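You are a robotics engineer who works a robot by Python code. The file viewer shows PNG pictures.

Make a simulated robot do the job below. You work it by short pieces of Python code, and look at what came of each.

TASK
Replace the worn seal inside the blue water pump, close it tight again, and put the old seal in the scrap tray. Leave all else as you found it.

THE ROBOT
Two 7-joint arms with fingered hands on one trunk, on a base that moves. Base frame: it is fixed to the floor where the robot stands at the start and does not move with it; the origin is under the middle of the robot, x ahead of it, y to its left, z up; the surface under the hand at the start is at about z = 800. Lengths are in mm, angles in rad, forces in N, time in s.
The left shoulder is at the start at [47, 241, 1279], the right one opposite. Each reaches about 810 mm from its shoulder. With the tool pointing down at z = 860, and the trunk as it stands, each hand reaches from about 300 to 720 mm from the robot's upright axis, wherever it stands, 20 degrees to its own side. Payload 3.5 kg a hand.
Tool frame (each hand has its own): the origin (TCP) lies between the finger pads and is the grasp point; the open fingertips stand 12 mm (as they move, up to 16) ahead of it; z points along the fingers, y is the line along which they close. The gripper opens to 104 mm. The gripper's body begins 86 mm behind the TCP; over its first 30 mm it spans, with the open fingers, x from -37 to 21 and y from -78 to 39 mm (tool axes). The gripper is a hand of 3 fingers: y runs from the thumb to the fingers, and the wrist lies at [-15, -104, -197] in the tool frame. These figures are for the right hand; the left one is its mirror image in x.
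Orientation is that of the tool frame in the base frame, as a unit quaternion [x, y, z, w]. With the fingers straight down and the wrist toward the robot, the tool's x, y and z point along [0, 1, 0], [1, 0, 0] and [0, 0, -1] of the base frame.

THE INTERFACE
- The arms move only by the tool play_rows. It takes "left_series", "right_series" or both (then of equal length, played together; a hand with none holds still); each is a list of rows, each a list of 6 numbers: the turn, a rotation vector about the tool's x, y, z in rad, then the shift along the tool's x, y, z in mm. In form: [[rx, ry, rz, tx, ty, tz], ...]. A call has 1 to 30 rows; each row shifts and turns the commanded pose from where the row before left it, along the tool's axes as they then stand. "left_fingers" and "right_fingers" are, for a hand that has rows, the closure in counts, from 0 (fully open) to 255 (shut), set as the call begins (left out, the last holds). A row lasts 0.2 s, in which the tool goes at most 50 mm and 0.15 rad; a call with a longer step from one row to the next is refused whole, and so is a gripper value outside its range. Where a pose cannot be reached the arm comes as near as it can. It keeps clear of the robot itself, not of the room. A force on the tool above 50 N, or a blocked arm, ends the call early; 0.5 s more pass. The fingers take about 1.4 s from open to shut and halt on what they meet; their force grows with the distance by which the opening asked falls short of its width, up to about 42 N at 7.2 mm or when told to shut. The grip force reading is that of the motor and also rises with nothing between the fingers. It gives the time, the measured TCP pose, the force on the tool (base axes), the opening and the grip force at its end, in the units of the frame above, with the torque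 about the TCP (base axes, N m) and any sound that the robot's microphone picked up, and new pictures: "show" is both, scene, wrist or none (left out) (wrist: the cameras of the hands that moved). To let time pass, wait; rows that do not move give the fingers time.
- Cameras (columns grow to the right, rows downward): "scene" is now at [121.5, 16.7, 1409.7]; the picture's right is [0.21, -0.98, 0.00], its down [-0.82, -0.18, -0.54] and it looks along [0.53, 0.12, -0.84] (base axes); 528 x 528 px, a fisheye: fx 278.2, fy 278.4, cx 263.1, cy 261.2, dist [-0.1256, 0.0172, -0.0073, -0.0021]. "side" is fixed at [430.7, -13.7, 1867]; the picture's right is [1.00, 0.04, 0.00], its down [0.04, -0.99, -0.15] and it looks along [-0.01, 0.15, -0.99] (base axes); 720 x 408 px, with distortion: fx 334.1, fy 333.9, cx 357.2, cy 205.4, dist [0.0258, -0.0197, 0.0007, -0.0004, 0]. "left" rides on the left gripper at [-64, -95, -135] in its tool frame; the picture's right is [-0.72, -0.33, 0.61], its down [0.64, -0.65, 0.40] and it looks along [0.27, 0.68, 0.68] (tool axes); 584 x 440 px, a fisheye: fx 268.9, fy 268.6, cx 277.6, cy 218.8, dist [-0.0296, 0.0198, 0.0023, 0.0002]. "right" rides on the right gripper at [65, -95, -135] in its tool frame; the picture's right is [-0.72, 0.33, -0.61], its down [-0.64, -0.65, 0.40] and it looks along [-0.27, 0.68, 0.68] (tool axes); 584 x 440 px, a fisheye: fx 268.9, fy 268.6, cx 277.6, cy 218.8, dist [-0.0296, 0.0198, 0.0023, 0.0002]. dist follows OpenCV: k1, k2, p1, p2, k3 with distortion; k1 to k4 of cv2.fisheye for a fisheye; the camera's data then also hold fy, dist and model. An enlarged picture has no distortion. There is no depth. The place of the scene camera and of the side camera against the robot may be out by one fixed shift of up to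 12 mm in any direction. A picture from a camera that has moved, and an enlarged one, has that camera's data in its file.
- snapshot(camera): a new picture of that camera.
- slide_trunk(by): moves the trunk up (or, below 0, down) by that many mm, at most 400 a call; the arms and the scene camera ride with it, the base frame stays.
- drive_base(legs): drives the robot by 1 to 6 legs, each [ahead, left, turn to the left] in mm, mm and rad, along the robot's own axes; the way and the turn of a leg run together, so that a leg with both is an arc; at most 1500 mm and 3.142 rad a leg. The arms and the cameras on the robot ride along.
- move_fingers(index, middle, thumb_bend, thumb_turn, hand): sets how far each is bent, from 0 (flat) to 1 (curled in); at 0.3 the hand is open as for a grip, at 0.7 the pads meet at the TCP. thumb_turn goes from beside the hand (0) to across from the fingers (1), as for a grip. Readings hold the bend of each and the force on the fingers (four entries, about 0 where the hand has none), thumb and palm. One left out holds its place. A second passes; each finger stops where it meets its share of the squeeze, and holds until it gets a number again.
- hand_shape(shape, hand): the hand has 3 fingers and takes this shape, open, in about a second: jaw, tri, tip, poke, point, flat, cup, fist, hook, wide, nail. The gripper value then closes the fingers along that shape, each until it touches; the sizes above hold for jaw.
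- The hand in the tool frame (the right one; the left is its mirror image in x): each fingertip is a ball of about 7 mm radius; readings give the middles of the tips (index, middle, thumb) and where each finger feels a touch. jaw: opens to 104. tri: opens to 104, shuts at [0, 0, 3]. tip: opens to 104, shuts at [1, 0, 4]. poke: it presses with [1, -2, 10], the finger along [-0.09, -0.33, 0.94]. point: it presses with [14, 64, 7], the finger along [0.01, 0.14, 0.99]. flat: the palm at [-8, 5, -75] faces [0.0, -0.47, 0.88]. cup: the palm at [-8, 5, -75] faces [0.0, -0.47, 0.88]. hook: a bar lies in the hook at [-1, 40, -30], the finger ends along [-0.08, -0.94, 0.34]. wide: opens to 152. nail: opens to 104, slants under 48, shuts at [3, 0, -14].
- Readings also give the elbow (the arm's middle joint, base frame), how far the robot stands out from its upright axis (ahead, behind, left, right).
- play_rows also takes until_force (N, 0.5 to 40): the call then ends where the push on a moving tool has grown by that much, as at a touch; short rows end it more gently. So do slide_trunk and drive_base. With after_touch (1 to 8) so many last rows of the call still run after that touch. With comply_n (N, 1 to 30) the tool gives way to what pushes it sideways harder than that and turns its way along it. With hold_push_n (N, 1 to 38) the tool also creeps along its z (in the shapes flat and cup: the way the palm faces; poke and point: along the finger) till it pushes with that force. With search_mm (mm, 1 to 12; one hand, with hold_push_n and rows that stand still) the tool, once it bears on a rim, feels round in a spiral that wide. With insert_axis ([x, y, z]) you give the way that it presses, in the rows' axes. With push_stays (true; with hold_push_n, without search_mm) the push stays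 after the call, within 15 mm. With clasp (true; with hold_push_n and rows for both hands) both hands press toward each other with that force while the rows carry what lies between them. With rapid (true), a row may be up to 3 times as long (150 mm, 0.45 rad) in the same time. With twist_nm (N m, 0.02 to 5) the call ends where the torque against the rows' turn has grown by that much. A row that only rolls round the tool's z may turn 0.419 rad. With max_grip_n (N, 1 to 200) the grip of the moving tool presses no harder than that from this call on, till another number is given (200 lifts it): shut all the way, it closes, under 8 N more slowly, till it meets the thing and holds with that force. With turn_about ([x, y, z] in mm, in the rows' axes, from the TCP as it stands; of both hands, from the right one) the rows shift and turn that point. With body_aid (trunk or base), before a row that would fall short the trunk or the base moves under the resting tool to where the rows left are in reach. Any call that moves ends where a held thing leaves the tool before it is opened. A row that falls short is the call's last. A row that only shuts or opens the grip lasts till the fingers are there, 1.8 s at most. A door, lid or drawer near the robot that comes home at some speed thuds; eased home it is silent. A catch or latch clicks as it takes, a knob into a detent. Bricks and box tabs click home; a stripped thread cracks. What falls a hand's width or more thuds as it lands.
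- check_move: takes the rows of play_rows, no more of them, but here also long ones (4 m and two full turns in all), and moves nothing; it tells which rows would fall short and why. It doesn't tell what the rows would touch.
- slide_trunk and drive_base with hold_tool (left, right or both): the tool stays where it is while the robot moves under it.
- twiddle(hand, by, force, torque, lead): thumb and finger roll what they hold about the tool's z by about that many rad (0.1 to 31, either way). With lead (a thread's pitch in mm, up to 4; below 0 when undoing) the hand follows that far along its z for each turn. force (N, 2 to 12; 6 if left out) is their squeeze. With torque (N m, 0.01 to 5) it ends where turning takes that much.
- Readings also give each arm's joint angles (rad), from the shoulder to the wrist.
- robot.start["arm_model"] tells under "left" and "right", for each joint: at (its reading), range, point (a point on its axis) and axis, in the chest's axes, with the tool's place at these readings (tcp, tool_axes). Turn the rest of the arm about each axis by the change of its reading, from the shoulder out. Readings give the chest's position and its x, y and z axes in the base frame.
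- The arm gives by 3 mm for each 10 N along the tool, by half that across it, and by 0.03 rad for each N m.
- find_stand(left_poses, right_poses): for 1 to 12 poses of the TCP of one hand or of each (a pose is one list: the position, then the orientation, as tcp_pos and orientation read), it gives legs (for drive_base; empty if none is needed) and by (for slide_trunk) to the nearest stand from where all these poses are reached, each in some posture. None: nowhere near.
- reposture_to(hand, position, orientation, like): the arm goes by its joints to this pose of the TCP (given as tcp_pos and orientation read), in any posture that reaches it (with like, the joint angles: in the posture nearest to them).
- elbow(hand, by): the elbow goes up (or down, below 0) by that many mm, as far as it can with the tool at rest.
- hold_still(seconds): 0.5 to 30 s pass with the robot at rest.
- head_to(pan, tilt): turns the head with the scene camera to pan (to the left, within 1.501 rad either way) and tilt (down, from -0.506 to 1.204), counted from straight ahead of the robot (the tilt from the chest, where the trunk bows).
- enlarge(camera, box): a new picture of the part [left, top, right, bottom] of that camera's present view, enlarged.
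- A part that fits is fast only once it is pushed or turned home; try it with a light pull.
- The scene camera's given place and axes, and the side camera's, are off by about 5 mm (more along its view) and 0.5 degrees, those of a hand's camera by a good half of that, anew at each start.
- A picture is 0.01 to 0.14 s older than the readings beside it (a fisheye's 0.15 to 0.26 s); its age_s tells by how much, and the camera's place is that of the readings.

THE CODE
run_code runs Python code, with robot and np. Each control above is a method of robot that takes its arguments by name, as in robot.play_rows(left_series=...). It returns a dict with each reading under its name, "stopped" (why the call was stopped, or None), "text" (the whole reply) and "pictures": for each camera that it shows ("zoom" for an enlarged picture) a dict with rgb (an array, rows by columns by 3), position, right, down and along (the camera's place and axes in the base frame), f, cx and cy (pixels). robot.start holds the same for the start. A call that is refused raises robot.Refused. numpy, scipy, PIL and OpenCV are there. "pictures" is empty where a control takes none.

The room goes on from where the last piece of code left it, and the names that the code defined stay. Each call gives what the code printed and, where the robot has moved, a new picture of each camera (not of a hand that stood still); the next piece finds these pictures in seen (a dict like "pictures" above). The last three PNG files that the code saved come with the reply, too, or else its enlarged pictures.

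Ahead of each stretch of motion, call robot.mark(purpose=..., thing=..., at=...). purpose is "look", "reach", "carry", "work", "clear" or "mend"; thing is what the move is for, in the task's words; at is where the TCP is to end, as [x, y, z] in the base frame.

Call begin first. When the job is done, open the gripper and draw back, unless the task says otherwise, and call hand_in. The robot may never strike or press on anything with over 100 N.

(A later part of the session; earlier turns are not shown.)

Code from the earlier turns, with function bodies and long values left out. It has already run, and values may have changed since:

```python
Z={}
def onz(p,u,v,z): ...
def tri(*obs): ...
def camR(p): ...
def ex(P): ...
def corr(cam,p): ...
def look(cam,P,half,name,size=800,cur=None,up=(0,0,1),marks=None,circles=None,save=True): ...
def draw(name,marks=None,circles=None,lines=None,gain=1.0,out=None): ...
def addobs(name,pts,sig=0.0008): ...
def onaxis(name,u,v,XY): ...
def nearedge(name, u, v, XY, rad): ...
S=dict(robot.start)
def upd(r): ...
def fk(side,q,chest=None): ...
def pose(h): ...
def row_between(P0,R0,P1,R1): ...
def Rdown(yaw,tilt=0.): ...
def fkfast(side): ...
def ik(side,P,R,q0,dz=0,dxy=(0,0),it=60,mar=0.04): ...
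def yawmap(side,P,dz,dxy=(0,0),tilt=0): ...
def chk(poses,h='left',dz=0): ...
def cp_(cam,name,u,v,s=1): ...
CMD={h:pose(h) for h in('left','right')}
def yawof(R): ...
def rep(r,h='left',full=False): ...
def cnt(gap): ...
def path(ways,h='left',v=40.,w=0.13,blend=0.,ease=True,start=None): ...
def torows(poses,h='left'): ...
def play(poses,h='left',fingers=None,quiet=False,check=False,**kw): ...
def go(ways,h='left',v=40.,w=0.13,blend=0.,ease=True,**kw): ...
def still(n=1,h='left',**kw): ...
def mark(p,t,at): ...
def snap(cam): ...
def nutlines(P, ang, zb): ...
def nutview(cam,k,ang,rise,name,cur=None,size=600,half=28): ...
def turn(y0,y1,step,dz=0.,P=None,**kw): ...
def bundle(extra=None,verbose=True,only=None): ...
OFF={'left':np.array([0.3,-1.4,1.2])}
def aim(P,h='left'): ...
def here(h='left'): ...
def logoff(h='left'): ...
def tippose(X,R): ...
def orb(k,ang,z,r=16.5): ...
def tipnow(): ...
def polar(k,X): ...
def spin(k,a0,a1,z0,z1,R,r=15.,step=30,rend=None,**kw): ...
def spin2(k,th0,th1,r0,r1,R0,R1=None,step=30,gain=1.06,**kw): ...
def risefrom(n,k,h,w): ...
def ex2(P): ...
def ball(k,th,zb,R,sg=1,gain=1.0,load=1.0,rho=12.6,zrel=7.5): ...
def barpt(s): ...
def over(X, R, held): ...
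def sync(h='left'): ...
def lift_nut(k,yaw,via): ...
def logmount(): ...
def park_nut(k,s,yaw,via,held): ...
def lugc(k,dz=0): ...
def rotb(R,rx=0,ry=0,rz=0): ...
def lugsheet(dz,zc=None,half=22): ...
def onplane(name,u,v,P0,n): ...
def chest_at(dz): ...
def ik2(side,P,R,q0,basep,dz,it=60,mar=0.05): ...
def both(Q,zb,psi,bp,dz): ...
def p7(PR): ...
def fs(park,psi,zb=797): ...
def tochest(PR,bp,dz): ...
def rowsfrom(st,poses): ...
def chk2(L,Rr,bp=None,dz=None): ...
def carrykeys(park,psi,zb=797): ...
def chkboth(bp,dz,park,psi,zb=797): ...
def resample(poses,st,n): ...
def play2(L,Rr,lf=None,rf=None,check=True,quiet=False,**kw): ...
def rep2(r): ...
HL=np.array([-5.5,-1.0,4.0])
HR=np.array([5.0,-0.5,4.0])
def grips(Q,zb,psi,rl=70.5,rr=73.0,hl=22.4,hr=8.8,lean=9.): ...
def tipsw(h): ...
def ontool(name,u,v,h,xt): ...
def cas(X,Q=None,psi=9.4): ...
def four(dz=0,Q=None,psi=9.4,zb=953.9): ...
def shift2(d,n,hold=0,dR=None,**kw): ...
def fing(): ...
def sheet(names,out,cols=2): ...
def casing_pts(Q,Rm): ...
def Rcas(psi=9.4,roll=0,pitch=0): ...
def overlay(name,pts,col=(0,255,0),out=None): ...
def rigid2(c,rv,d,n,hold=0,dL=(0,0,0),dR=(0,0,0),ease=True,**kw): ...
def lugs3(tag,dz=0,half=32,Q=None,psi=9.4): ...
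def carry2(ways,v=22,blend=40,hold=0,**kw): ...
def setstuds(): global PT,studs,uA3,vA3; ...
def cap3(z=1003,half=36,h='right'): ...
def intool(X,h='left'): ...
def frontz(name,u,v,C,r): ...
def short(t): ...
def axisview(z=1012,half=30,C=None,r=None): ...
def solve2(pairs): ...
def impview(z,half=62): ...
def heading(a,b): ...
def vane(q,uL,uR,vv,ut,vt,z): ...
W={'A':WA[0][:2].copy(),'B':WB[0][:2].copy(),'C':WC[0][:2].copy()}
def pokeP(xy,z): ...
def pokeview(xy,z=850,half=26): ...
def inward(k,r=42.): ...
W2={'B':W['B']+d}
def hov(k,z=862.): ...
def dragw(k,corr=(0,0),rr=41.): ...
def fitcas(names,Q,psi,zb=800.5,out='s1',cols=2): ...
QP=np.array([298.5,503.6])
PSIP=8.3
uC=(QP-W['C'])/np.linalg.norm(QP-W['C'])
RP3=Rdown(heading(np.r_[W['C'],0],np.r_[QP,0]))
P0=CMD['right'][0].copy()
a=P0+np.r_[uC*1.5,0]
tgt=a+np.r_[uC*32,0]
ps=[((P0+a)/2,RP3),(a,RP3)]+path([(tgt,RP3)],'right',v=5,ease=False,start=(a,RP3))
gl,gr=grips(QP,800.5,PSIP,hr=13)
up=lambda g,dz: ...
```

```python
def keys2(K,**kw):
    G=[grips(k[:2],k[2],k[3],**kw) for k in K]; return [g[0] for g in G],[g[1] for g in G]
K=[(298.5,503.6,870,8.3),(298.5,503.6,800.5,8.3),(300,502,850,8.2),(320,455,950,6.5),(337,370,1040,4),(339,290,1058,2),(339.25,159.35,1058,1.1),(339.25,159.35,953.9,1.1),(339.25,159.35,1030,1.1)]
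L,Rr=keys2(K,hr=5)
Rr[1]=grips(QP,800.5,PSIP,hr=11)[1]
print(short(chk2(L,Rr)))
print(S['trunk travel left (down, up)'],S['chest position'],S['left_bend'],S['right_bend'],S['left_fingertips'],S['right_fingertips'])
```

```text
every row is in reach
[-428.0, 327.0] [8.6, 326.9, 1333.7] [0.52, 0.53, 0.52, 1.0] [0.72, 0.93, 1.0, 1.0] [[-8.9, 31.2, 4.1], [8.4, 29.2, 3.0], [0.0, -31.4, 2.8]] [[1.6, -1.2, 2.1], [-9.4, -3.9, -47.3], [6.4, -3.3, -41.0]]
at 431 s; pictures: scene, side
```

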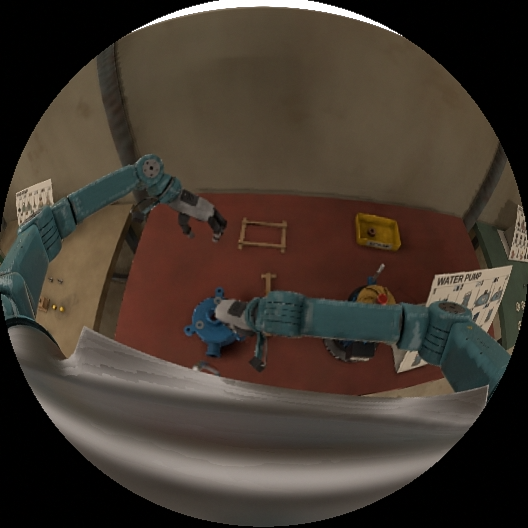

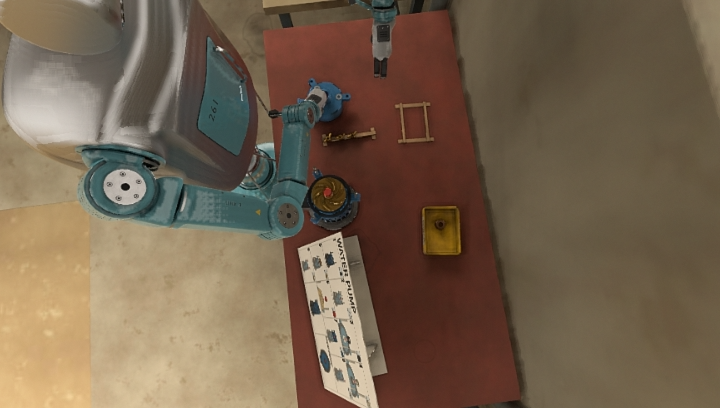

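```python
gl,gr=grips(QP,800.5,PSIP,hl=21.5,hr=11.5)
OFF['right']=np.array([0.,0.,0.]); OFF['left']=np.array([2.5,-2.5,1.9])
GL=(aim(gl[0],'left'),gl[1]); GR=(aim(gr[0],'right'),gr[1])
Pn=CMD['right'][0]
pr=path([(Pn+np.r_[-uC*3,24],RP3),(GR[0]+[0,0,58],GR[1])],'right',v=20,blend=12)
pl=path([(GL[0]+[12,4,75],GL[1]),(GL[0]+[0,0,45],GL[1])],'left',v=24,blend=25)
mark('reach','pump casing',GR[0]+[0,0,58])
r=play2(pl,pr)
r=upd(robot.move_fingers(hand='right',index=.49,middle=.43,thumb_bend=.49,thumb_turn=1.0))
r=upd(robot.move_fingers(hand='left',index=.52,middle=.36,thumb_bend=.52,thumb_turn=1.0))
rep2(r); fing(); print(S['left_fingertips'],S['right_fingertips'])
four(0,QP,PSIP,800.5)
```

```text
t 432.9 stop None
 l: P=[374.7 512.2 871.1] d=[ 3.35 -3.88  2.  ] yaw=-82.0 z=[ 1.04 -0.53] F=[0.3, -0.2, -0.3] T=[0.01, 0.0, -0.02] gap=46.4 grip=0.1 ff=[0.1, 0.0, 0.1, 0.0, 0.0, 0.0] elbow=[181.4, 784.6, 1187.9]
 r: P=[232.8 495.8 875.7] d=[2.34 1.62 0.97] yaw=98.2 z=[15.4  2.7] F=[0.3, -0.6, -0.8] T=[-0.01, 0.0, -0.01] gap=0.2 grip=0.0 ff=[0.1, 0.0, 0.0, 0.0, 0.0, 0.0] elbow=[264.3, 119.4, 1143.9]
t 435.3 stop None
 l: P=[374.6 512.3 871.2] d=[ 3.25 -3.78  2.1 ] yaw=-82.0 z=[ 1.04 -0.53] F=[0.0, 0.2, -0.1] T=[-0.01, 0.02, 0.0] gap=47.0 grip=0.0 ff=[0.0, 0.0, 0.0, 0.1, 0.1, 0.1] elbow=[181.4, 784.6, 1187.9]
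 r: P=[232.7 495.7 875.6] d=[2.24 1.52 0.87] yaw=98.1 z=[15.2   2.67] F=[-1.0, 0.2, 0.4] T=[0.02, 0.01, 0.0] gap=55.1 grip=0.0 ff=[0.1, 0.1, 0.0, 0.0, 0.0, 0.0] elbow=[264.3, 119.4, 1143.9]
   l tips [-6.0, 30.9, 4.3] [0.0, -31.4, 2.8] bend [0.52, 0.36, 0.51, 1.0] ff [0.0, 0.0, 0.0, 0.1, 0.1, 0.1] mean [0.08, -0.04, 0.24] P [374.6, 512.3, 871.2]
   r tips [6.2, 33.7, 3.4] [-0.3, -35.8, 2.7] bend [0.49, 0.45, 0.5, 1.0] ff [0.1, 0.1, 0.0, 0.0, 0.0, 0.0] mean [-0.15, -0.06, 0.01] P [232.7, 495.7, 875.6]
[[-6.0, 30.9, 4.3], [11.3, 50.3, 4.2], [0.0, -31.4, 2.8]] [[6.2, 33.7, 3.4], [-10.9, 39.9, 3.7], [-0.3, -35.8, 2.7]]
at 435 s; pictures: scene, right, left, side, c.png, d.png, s1.png
```

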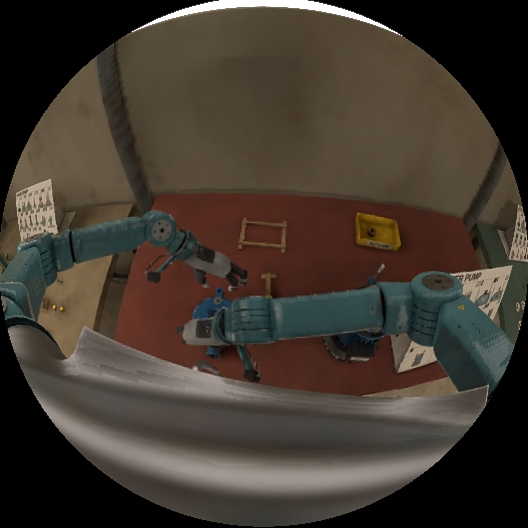

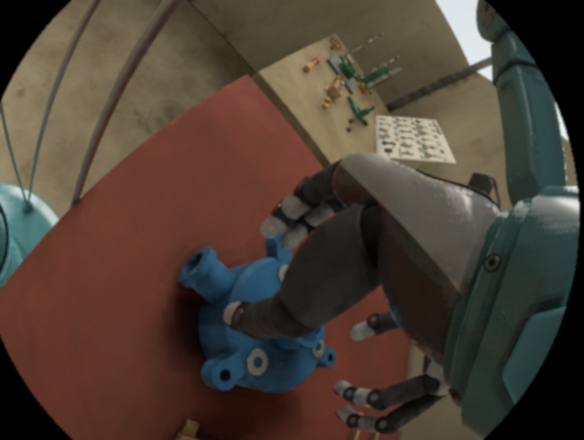

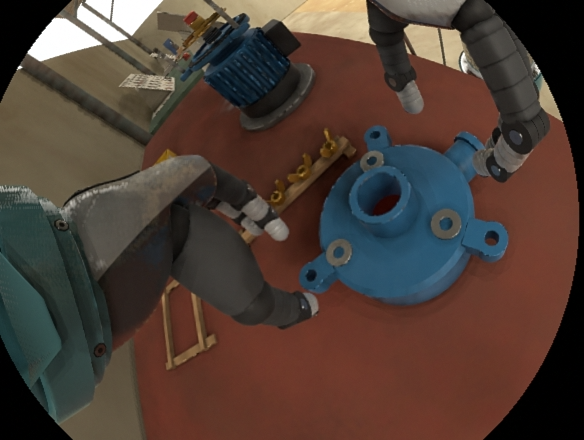

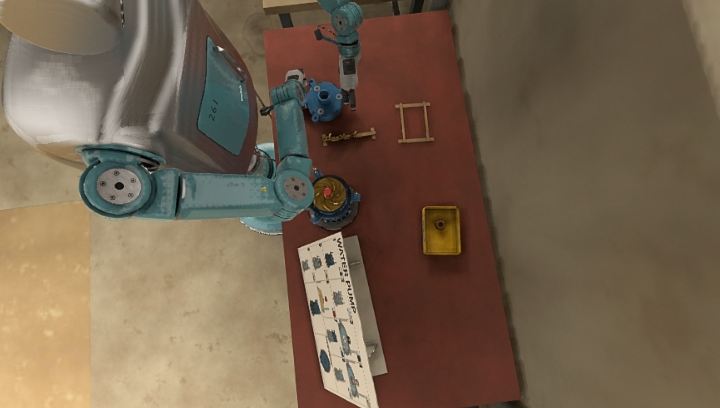

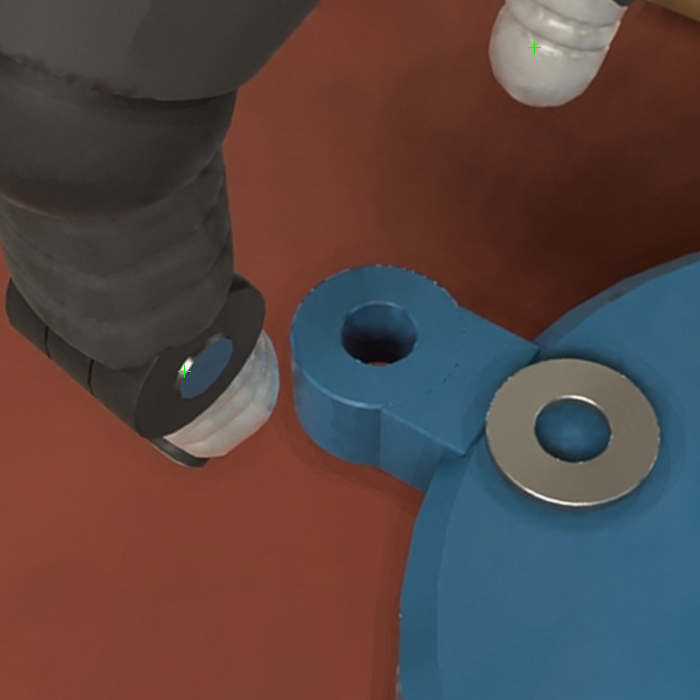

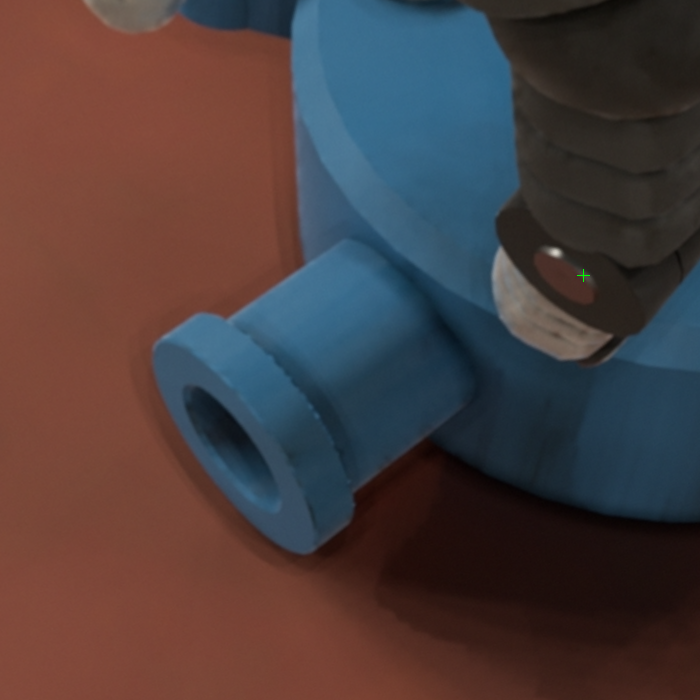

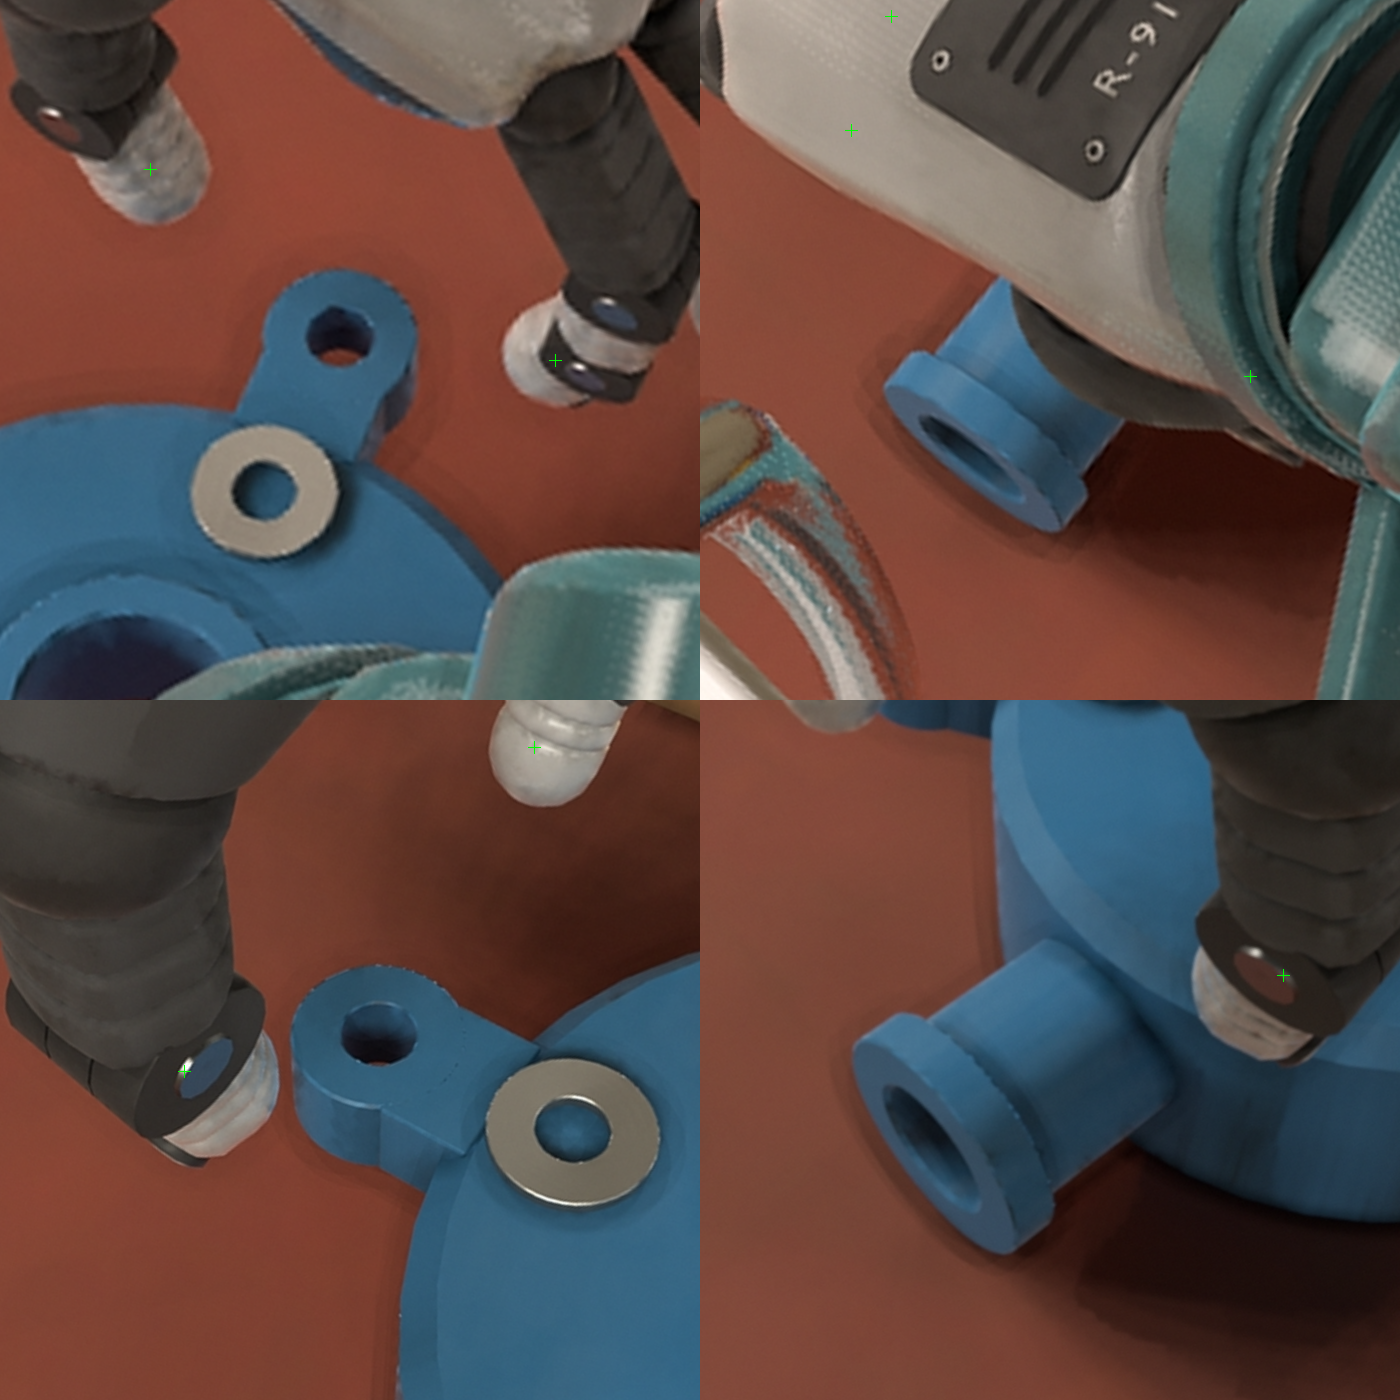

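```python
print('lug A by left cam',onz(Z['c'],379,334,843.9),'by scene',onz(Z['a'],341,336,843.9),'model',np.r_[QP,0]+73.6*np.array([np.cos(np.radians(PSIP)),np.sin(np.radians(PSIP)),0]))
print('tri',tri((Z['c'],379,334),(Z['a'],341,336)))
for h in('left','right'): print(h,[cas(t,QP,PSIP) for t in tipsw(h)])
for cam,n in(('left','a'),('right','b'),('scene','c'),('side','d')): look(cam,[QP[0],QP[1],846],100,n,size=800,save=False)
fitcas(list('abcd'),QP,PSIP)
```

```text
lug A by left cam [369.41 513.05 843.9 ] by scene [371.98 513.88 843.9 ] model [371.33 514.22   0.  ]
tri (array([370.17, 513.44, 845.06]), [1.17, 1.17])
left [array([ 70.45, -33.28, 867.05]), array([ 87.65, -52.76, 867.44]), array([ 76.74,  29.  , 868.19])]
right [array([-71.72,  35.43, 871.46]), array([-54.75,  41.55, 873.83]), array([-65.68, -34.11, 872.79])]
at 435 s; pictures: c.png, d.png, s1.png
```

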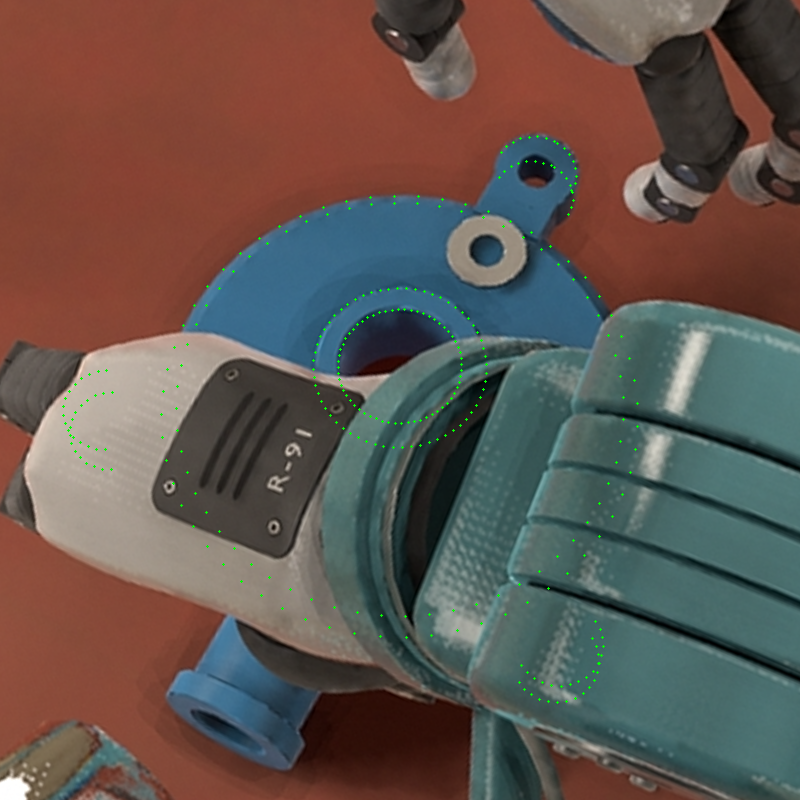

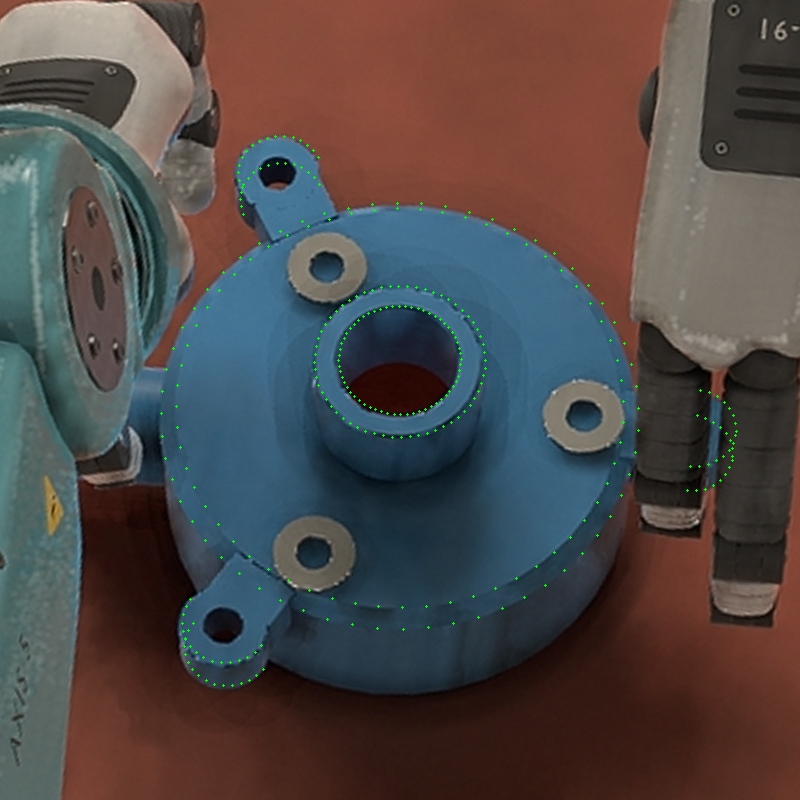

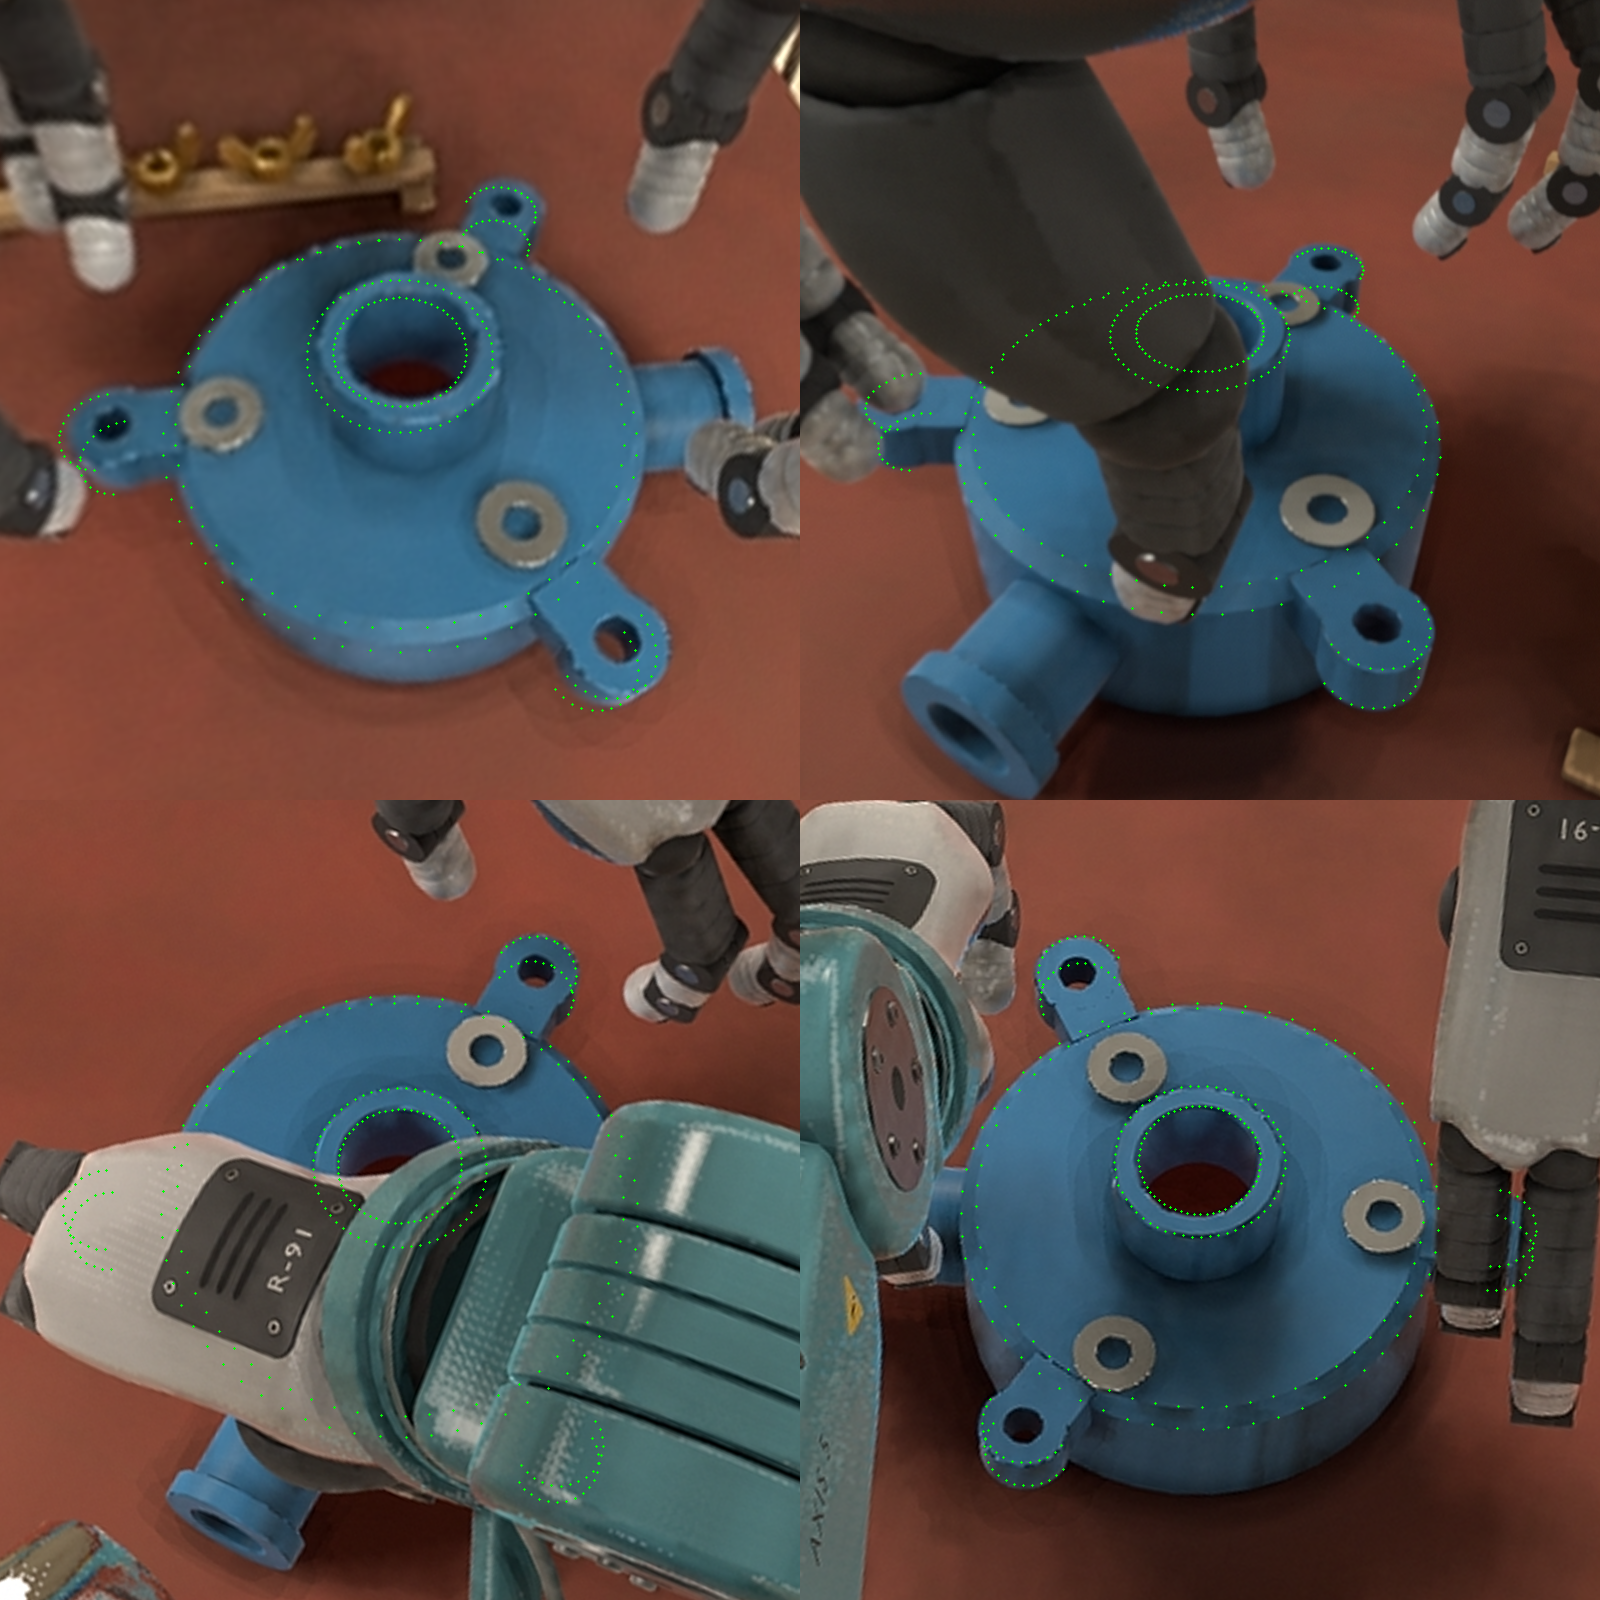

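```python
uP=np.array([np.cos(np.radians(PSIP)),np.sin(np.radians(PSIP)),0]); vP=np.array([-uP[1],uP[0],0])
TL=CMD['left'][0]-2.3*uP+1.2*vP+[0,0,-45.5]; TR=CMD['right'][0]-1.8*uP-0.6*vP+[0,0,-59]
pl=path([(np.r_[TL[:2],TL[2]+30],GL[1]),(TL,GL[1])],'left',v=11,blend=8); pr=path([(np.r_[TR[:2],TR[2]+42],GR[1]),(TR,GR[1])],'right',v=13,blend=8)
mark('reach','pump casing',TR)
r=play2(pl+[pl[-1]],pr+[pr[-1]])
for h in('left','right'): print(h,[cas(t,QP,PSIP) for t in tipsw(h)])
four(0,QP,PSIP,800.5)
```

```text
t 437.1 stop None
 l: P=[374.3 513.8 825.1] d=[ 5.4  -3.14  1.5 ] yaw=-82.0 z=[ 1.04 -0.53] F=[0.3, 0.6, -0.6] T=[-0.01, -0.02, 0.01] gap=47.0 grip=0.1 ff=[0.0, 0.0, 0.0, 0.0, 0.1, 0.0] elbow=[183.8, 767.8, 1168.0]
 r: P=[230.3 493.1 816.1] d=[ 1.53 -0.23  0.37] yaw=98.1 z=[15.2   2.67] F=[0.9, 0.4, -0.9] T=[0.01, 0.01, 0.03] gap=55.1 grip=0.0 ff=[0.0, 0.0, 0.1, 0.1, 0.0, 0.1] elbow=[229.8, 124.5, 1108.3]
left [array([ 70.37, -31.75, 820.95]), array([ 87.57, -51.23, 821.34]), array([ 76.66,  30.53, 822.09])]
right [array([-74.47,  33.2 , 811.96]), array([-56.99,  41.02, 814.32]), array([-68.43, -36.33, 813.29])]
at 437 s; pictures: scene, right, left, side, c.png, d.png, s1.png
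```

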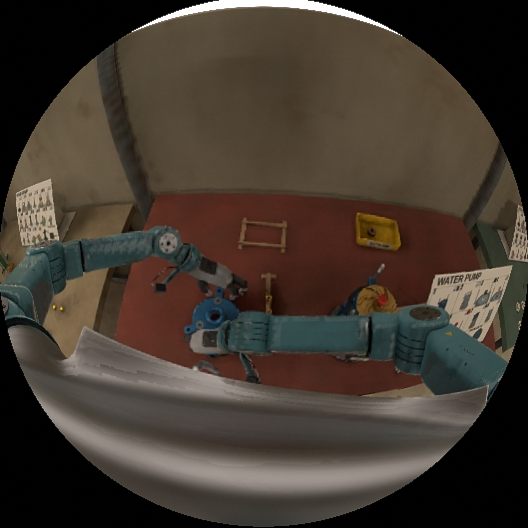

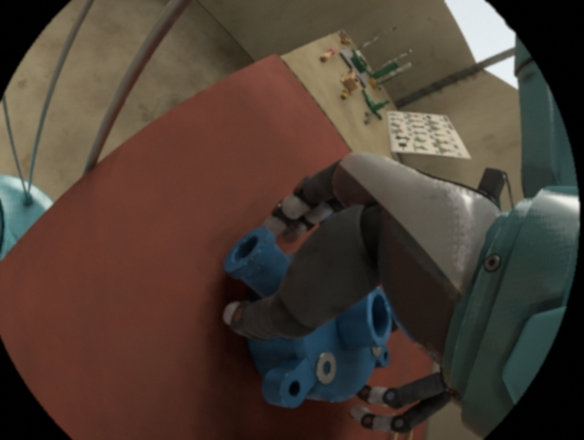

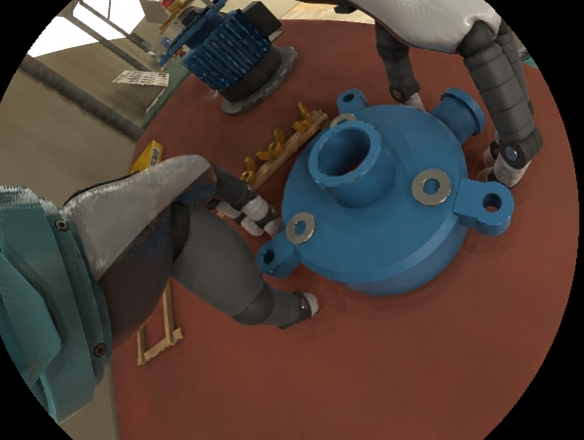

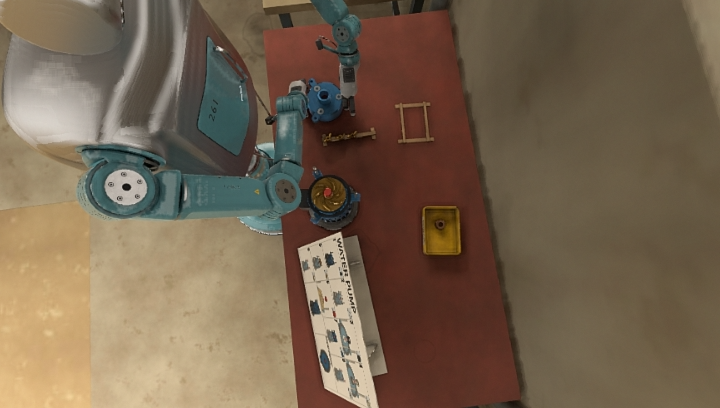

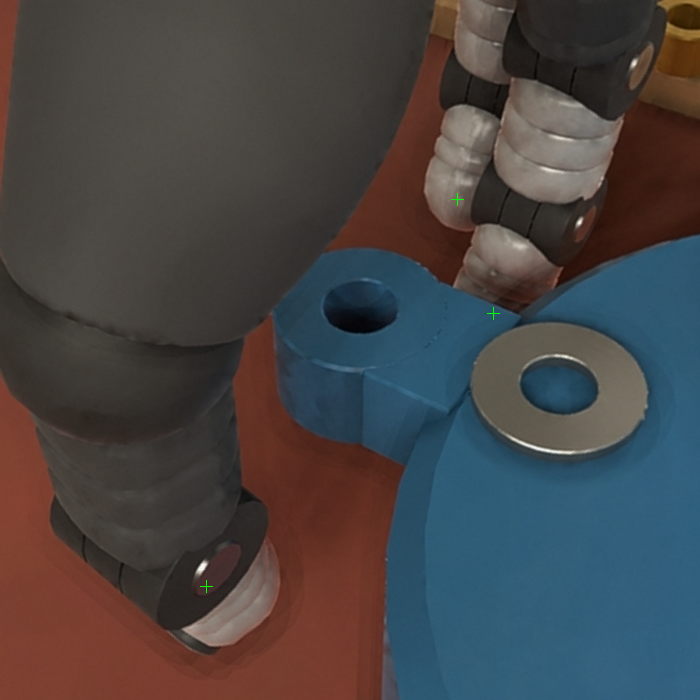

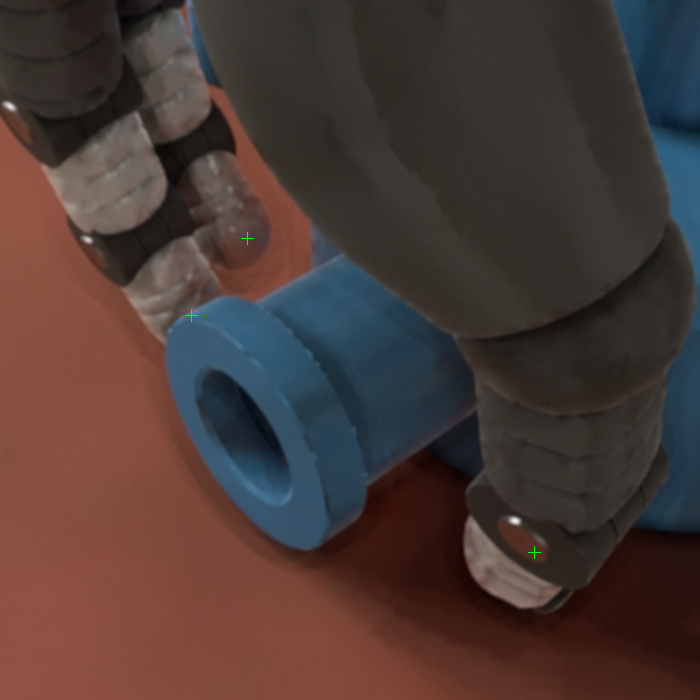

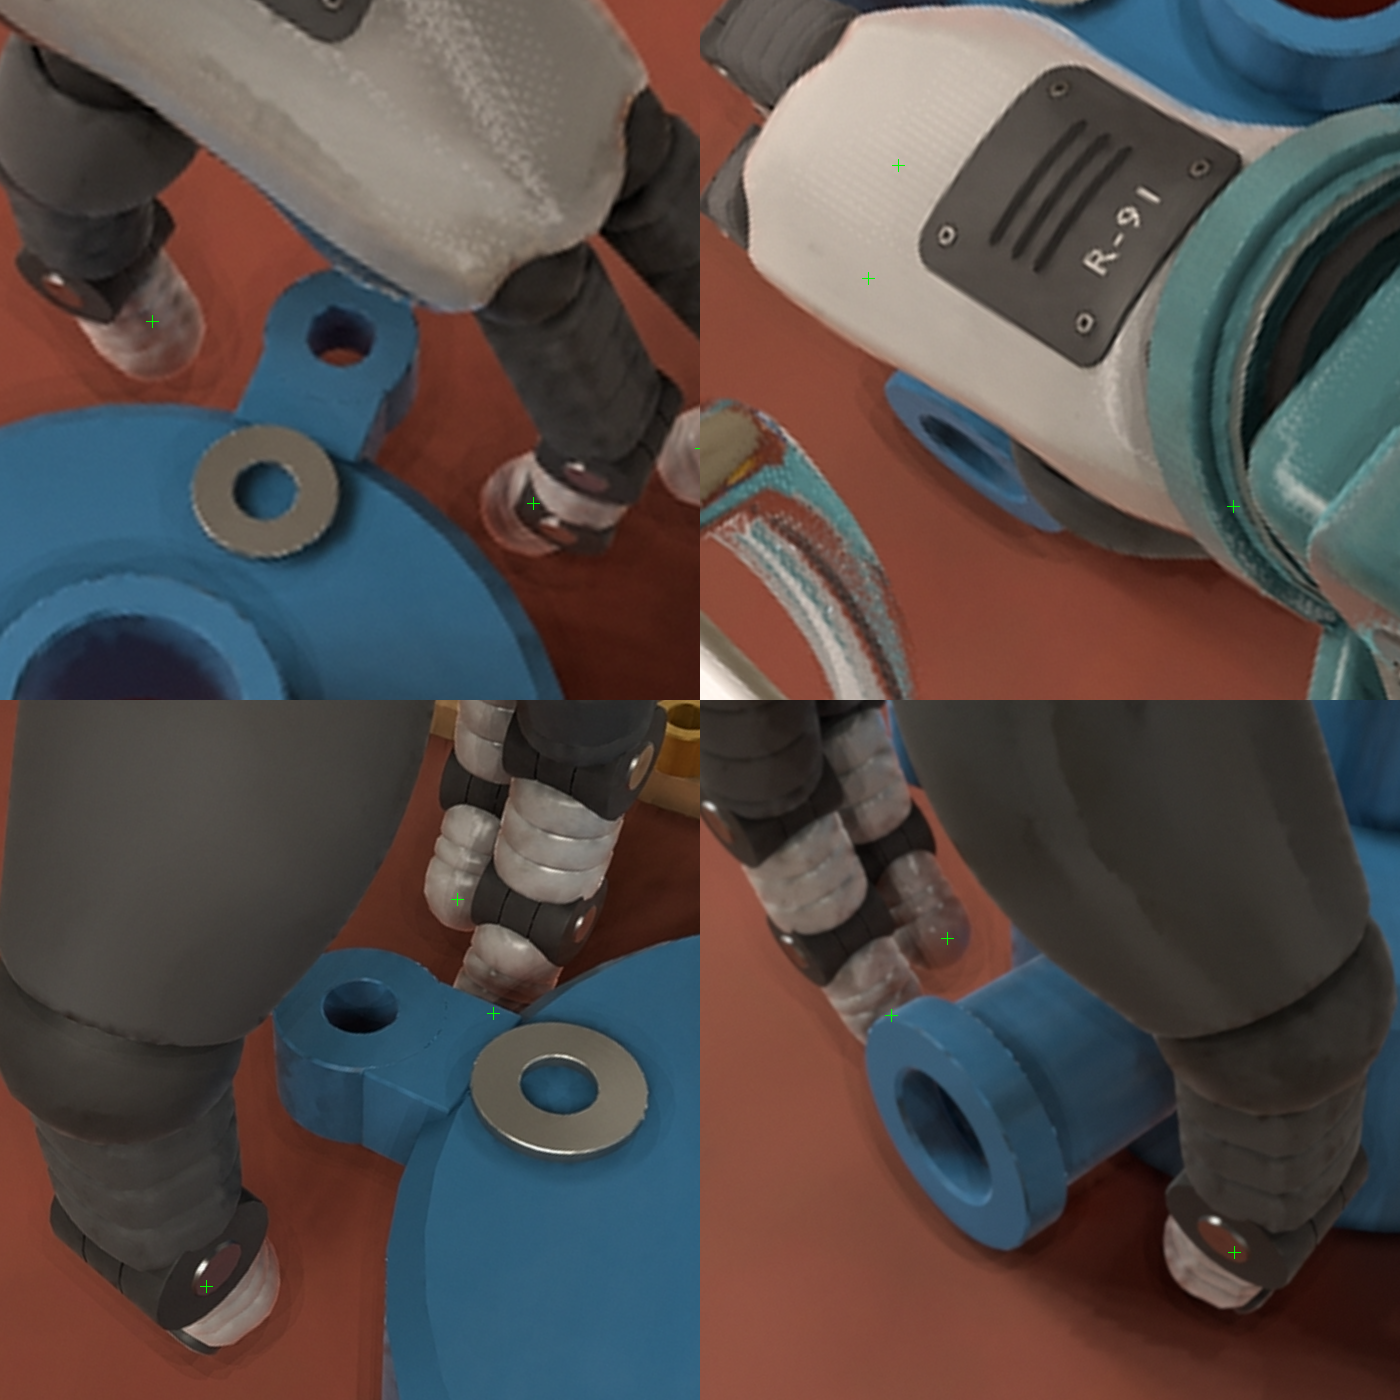

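```python
print(intool(onz(Z['c'],360,306,843.9),'left'))
mark('reach','pump casing',CMD['right'][0])
r=upd(robot.move_fingers(hand='left',index=.665,thumb_bend=.665))
rep2(r); fing()
r=upd(robot.move_fingers(hand='right',index=.665,thumb_bend=.665))
rep2(r); fing()
four(0,QP,PSIP,800.5)
```

```text
[ -0.94   1.71 -18.8 ]
t 438.4 stop None
 l: P=[373.9 514.7 824.3] d=[ 5.   -2.24  0.7 ] yaw=-82.0 z=[ 1.04 -0.53] F=[-0.2, 1.8, -2.6] T=[-0.03, -0.03, -0.02] gap=10.7 grip=1.4 ff=[0.0, 0.0, 0.1, 0.1, 3.1, 0.1] elbow=[185.1, 768.9, 1165.2]
    touch [None, None, [-2.2, -11.0, -6.0]] tips [[-6.0, 12.1, 3.9], [11.3, 50.3, 4.2], [0.2, -13.3, 2.8]]
 r: P=[230.1 494.5 816.6] d=[1.33 1.17 0.87] yaw=98.1 z=[15.2   2.67] F=[-0.1, -0.5, -0.4] T=[-0.02, -0.02, 0.01] gap=55.1 grip=0.0 ff=[0.1, 0.0, 0.0, 0.0, 0.1, 0.1] elbow=[229.8, 124.5, 1108.3]
   l tips [-6.0, 12.1, 3.9] [0.2, -13.3, 2.8] bend [0.66, 0.36, 0.64, 1.0] ff [0.0, 0.0, 0.1, 0.1, 3.1, 0.1] mean [-0.14, 0.97, -0.45] P [373.9, 514.7, 824.3]
   r tips [6.2, 33.7, 3.4] [-0.3, -35.8, 2.7] bend [0.49, 0.43, 0.5, 1.0] ff [0.1, 0.0, 0.0, 0.0, 0.1, 0.1] mean [-0.06, 0.27, 0.01] P [230.1, 494.5, 816.6]
t 440.4 stop None
 l: P=[374.3 513.1 825.7] d=[ 5.4  -3.84  2.1 ] yaw=-82.1 z=[ 1.04 -0.53] F=[0.2, 0.0, -1.2] T=[0.0, -0.01, -0.01] gap=11.2 grip=0.5 ff=[0.2, 0.0, 0.0, 0.1, 1.2, 0.0] elbow=[186.9, 768.9, 1165.8]
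    touch [None, None, [-2.3, -10.3, -4.9]] tips [[-6.4, 13.2, 3.9], [11.3, 50.3, 4.2], [-0.2, -13.6, 2.7]]
 r: P=[231.2 494.  814.9] d=[ 2.43  0.67 -0.83] yaw=98.1 z=[15.2   2.67] F=[-0.3, -0.5, -3.6] T=[0.01, 0.01, -0.07] gap=15.9 grip=8.3 ff=[7.8, 0.0, 0.1, 0.0, 8.6, 0.1] elbow=[226.9, 126.3, 1104.3]
    touch [[5.8, 15.0, -3.1], None, [-0.7, -12.4, -5.6]] tips [[5.3, 15.6, 5.3], [-11.4, 41.6, 3.8], [0.2, -13.4, 2.4]]
   l tips [-6.4, 13.2, 3.9] [-0.2, -13.6, 2.7] bend [0.65, 0.36, 0.66, 1.0] ff [0.2, 0.0, 0.0, 0.1, 1.2, 0.0] mean [0.14, 0.63, -0.49] P [374.3, 513.1, 825.7]
   r tips [5.3, 15.6, 5.3] [0.2, -13.4, 2.4] bend [0.62, 0.43, 0.64, 1.0] ff [7.8, 0.0, 0.1, 0.0, 8.6, 0.1] mean [0.31, -0.79, -0.59] P [231.2, 494.0, 814.9]
at 440 s; pictures: scene, right, left, side, c.png, d.png, s1.png
```

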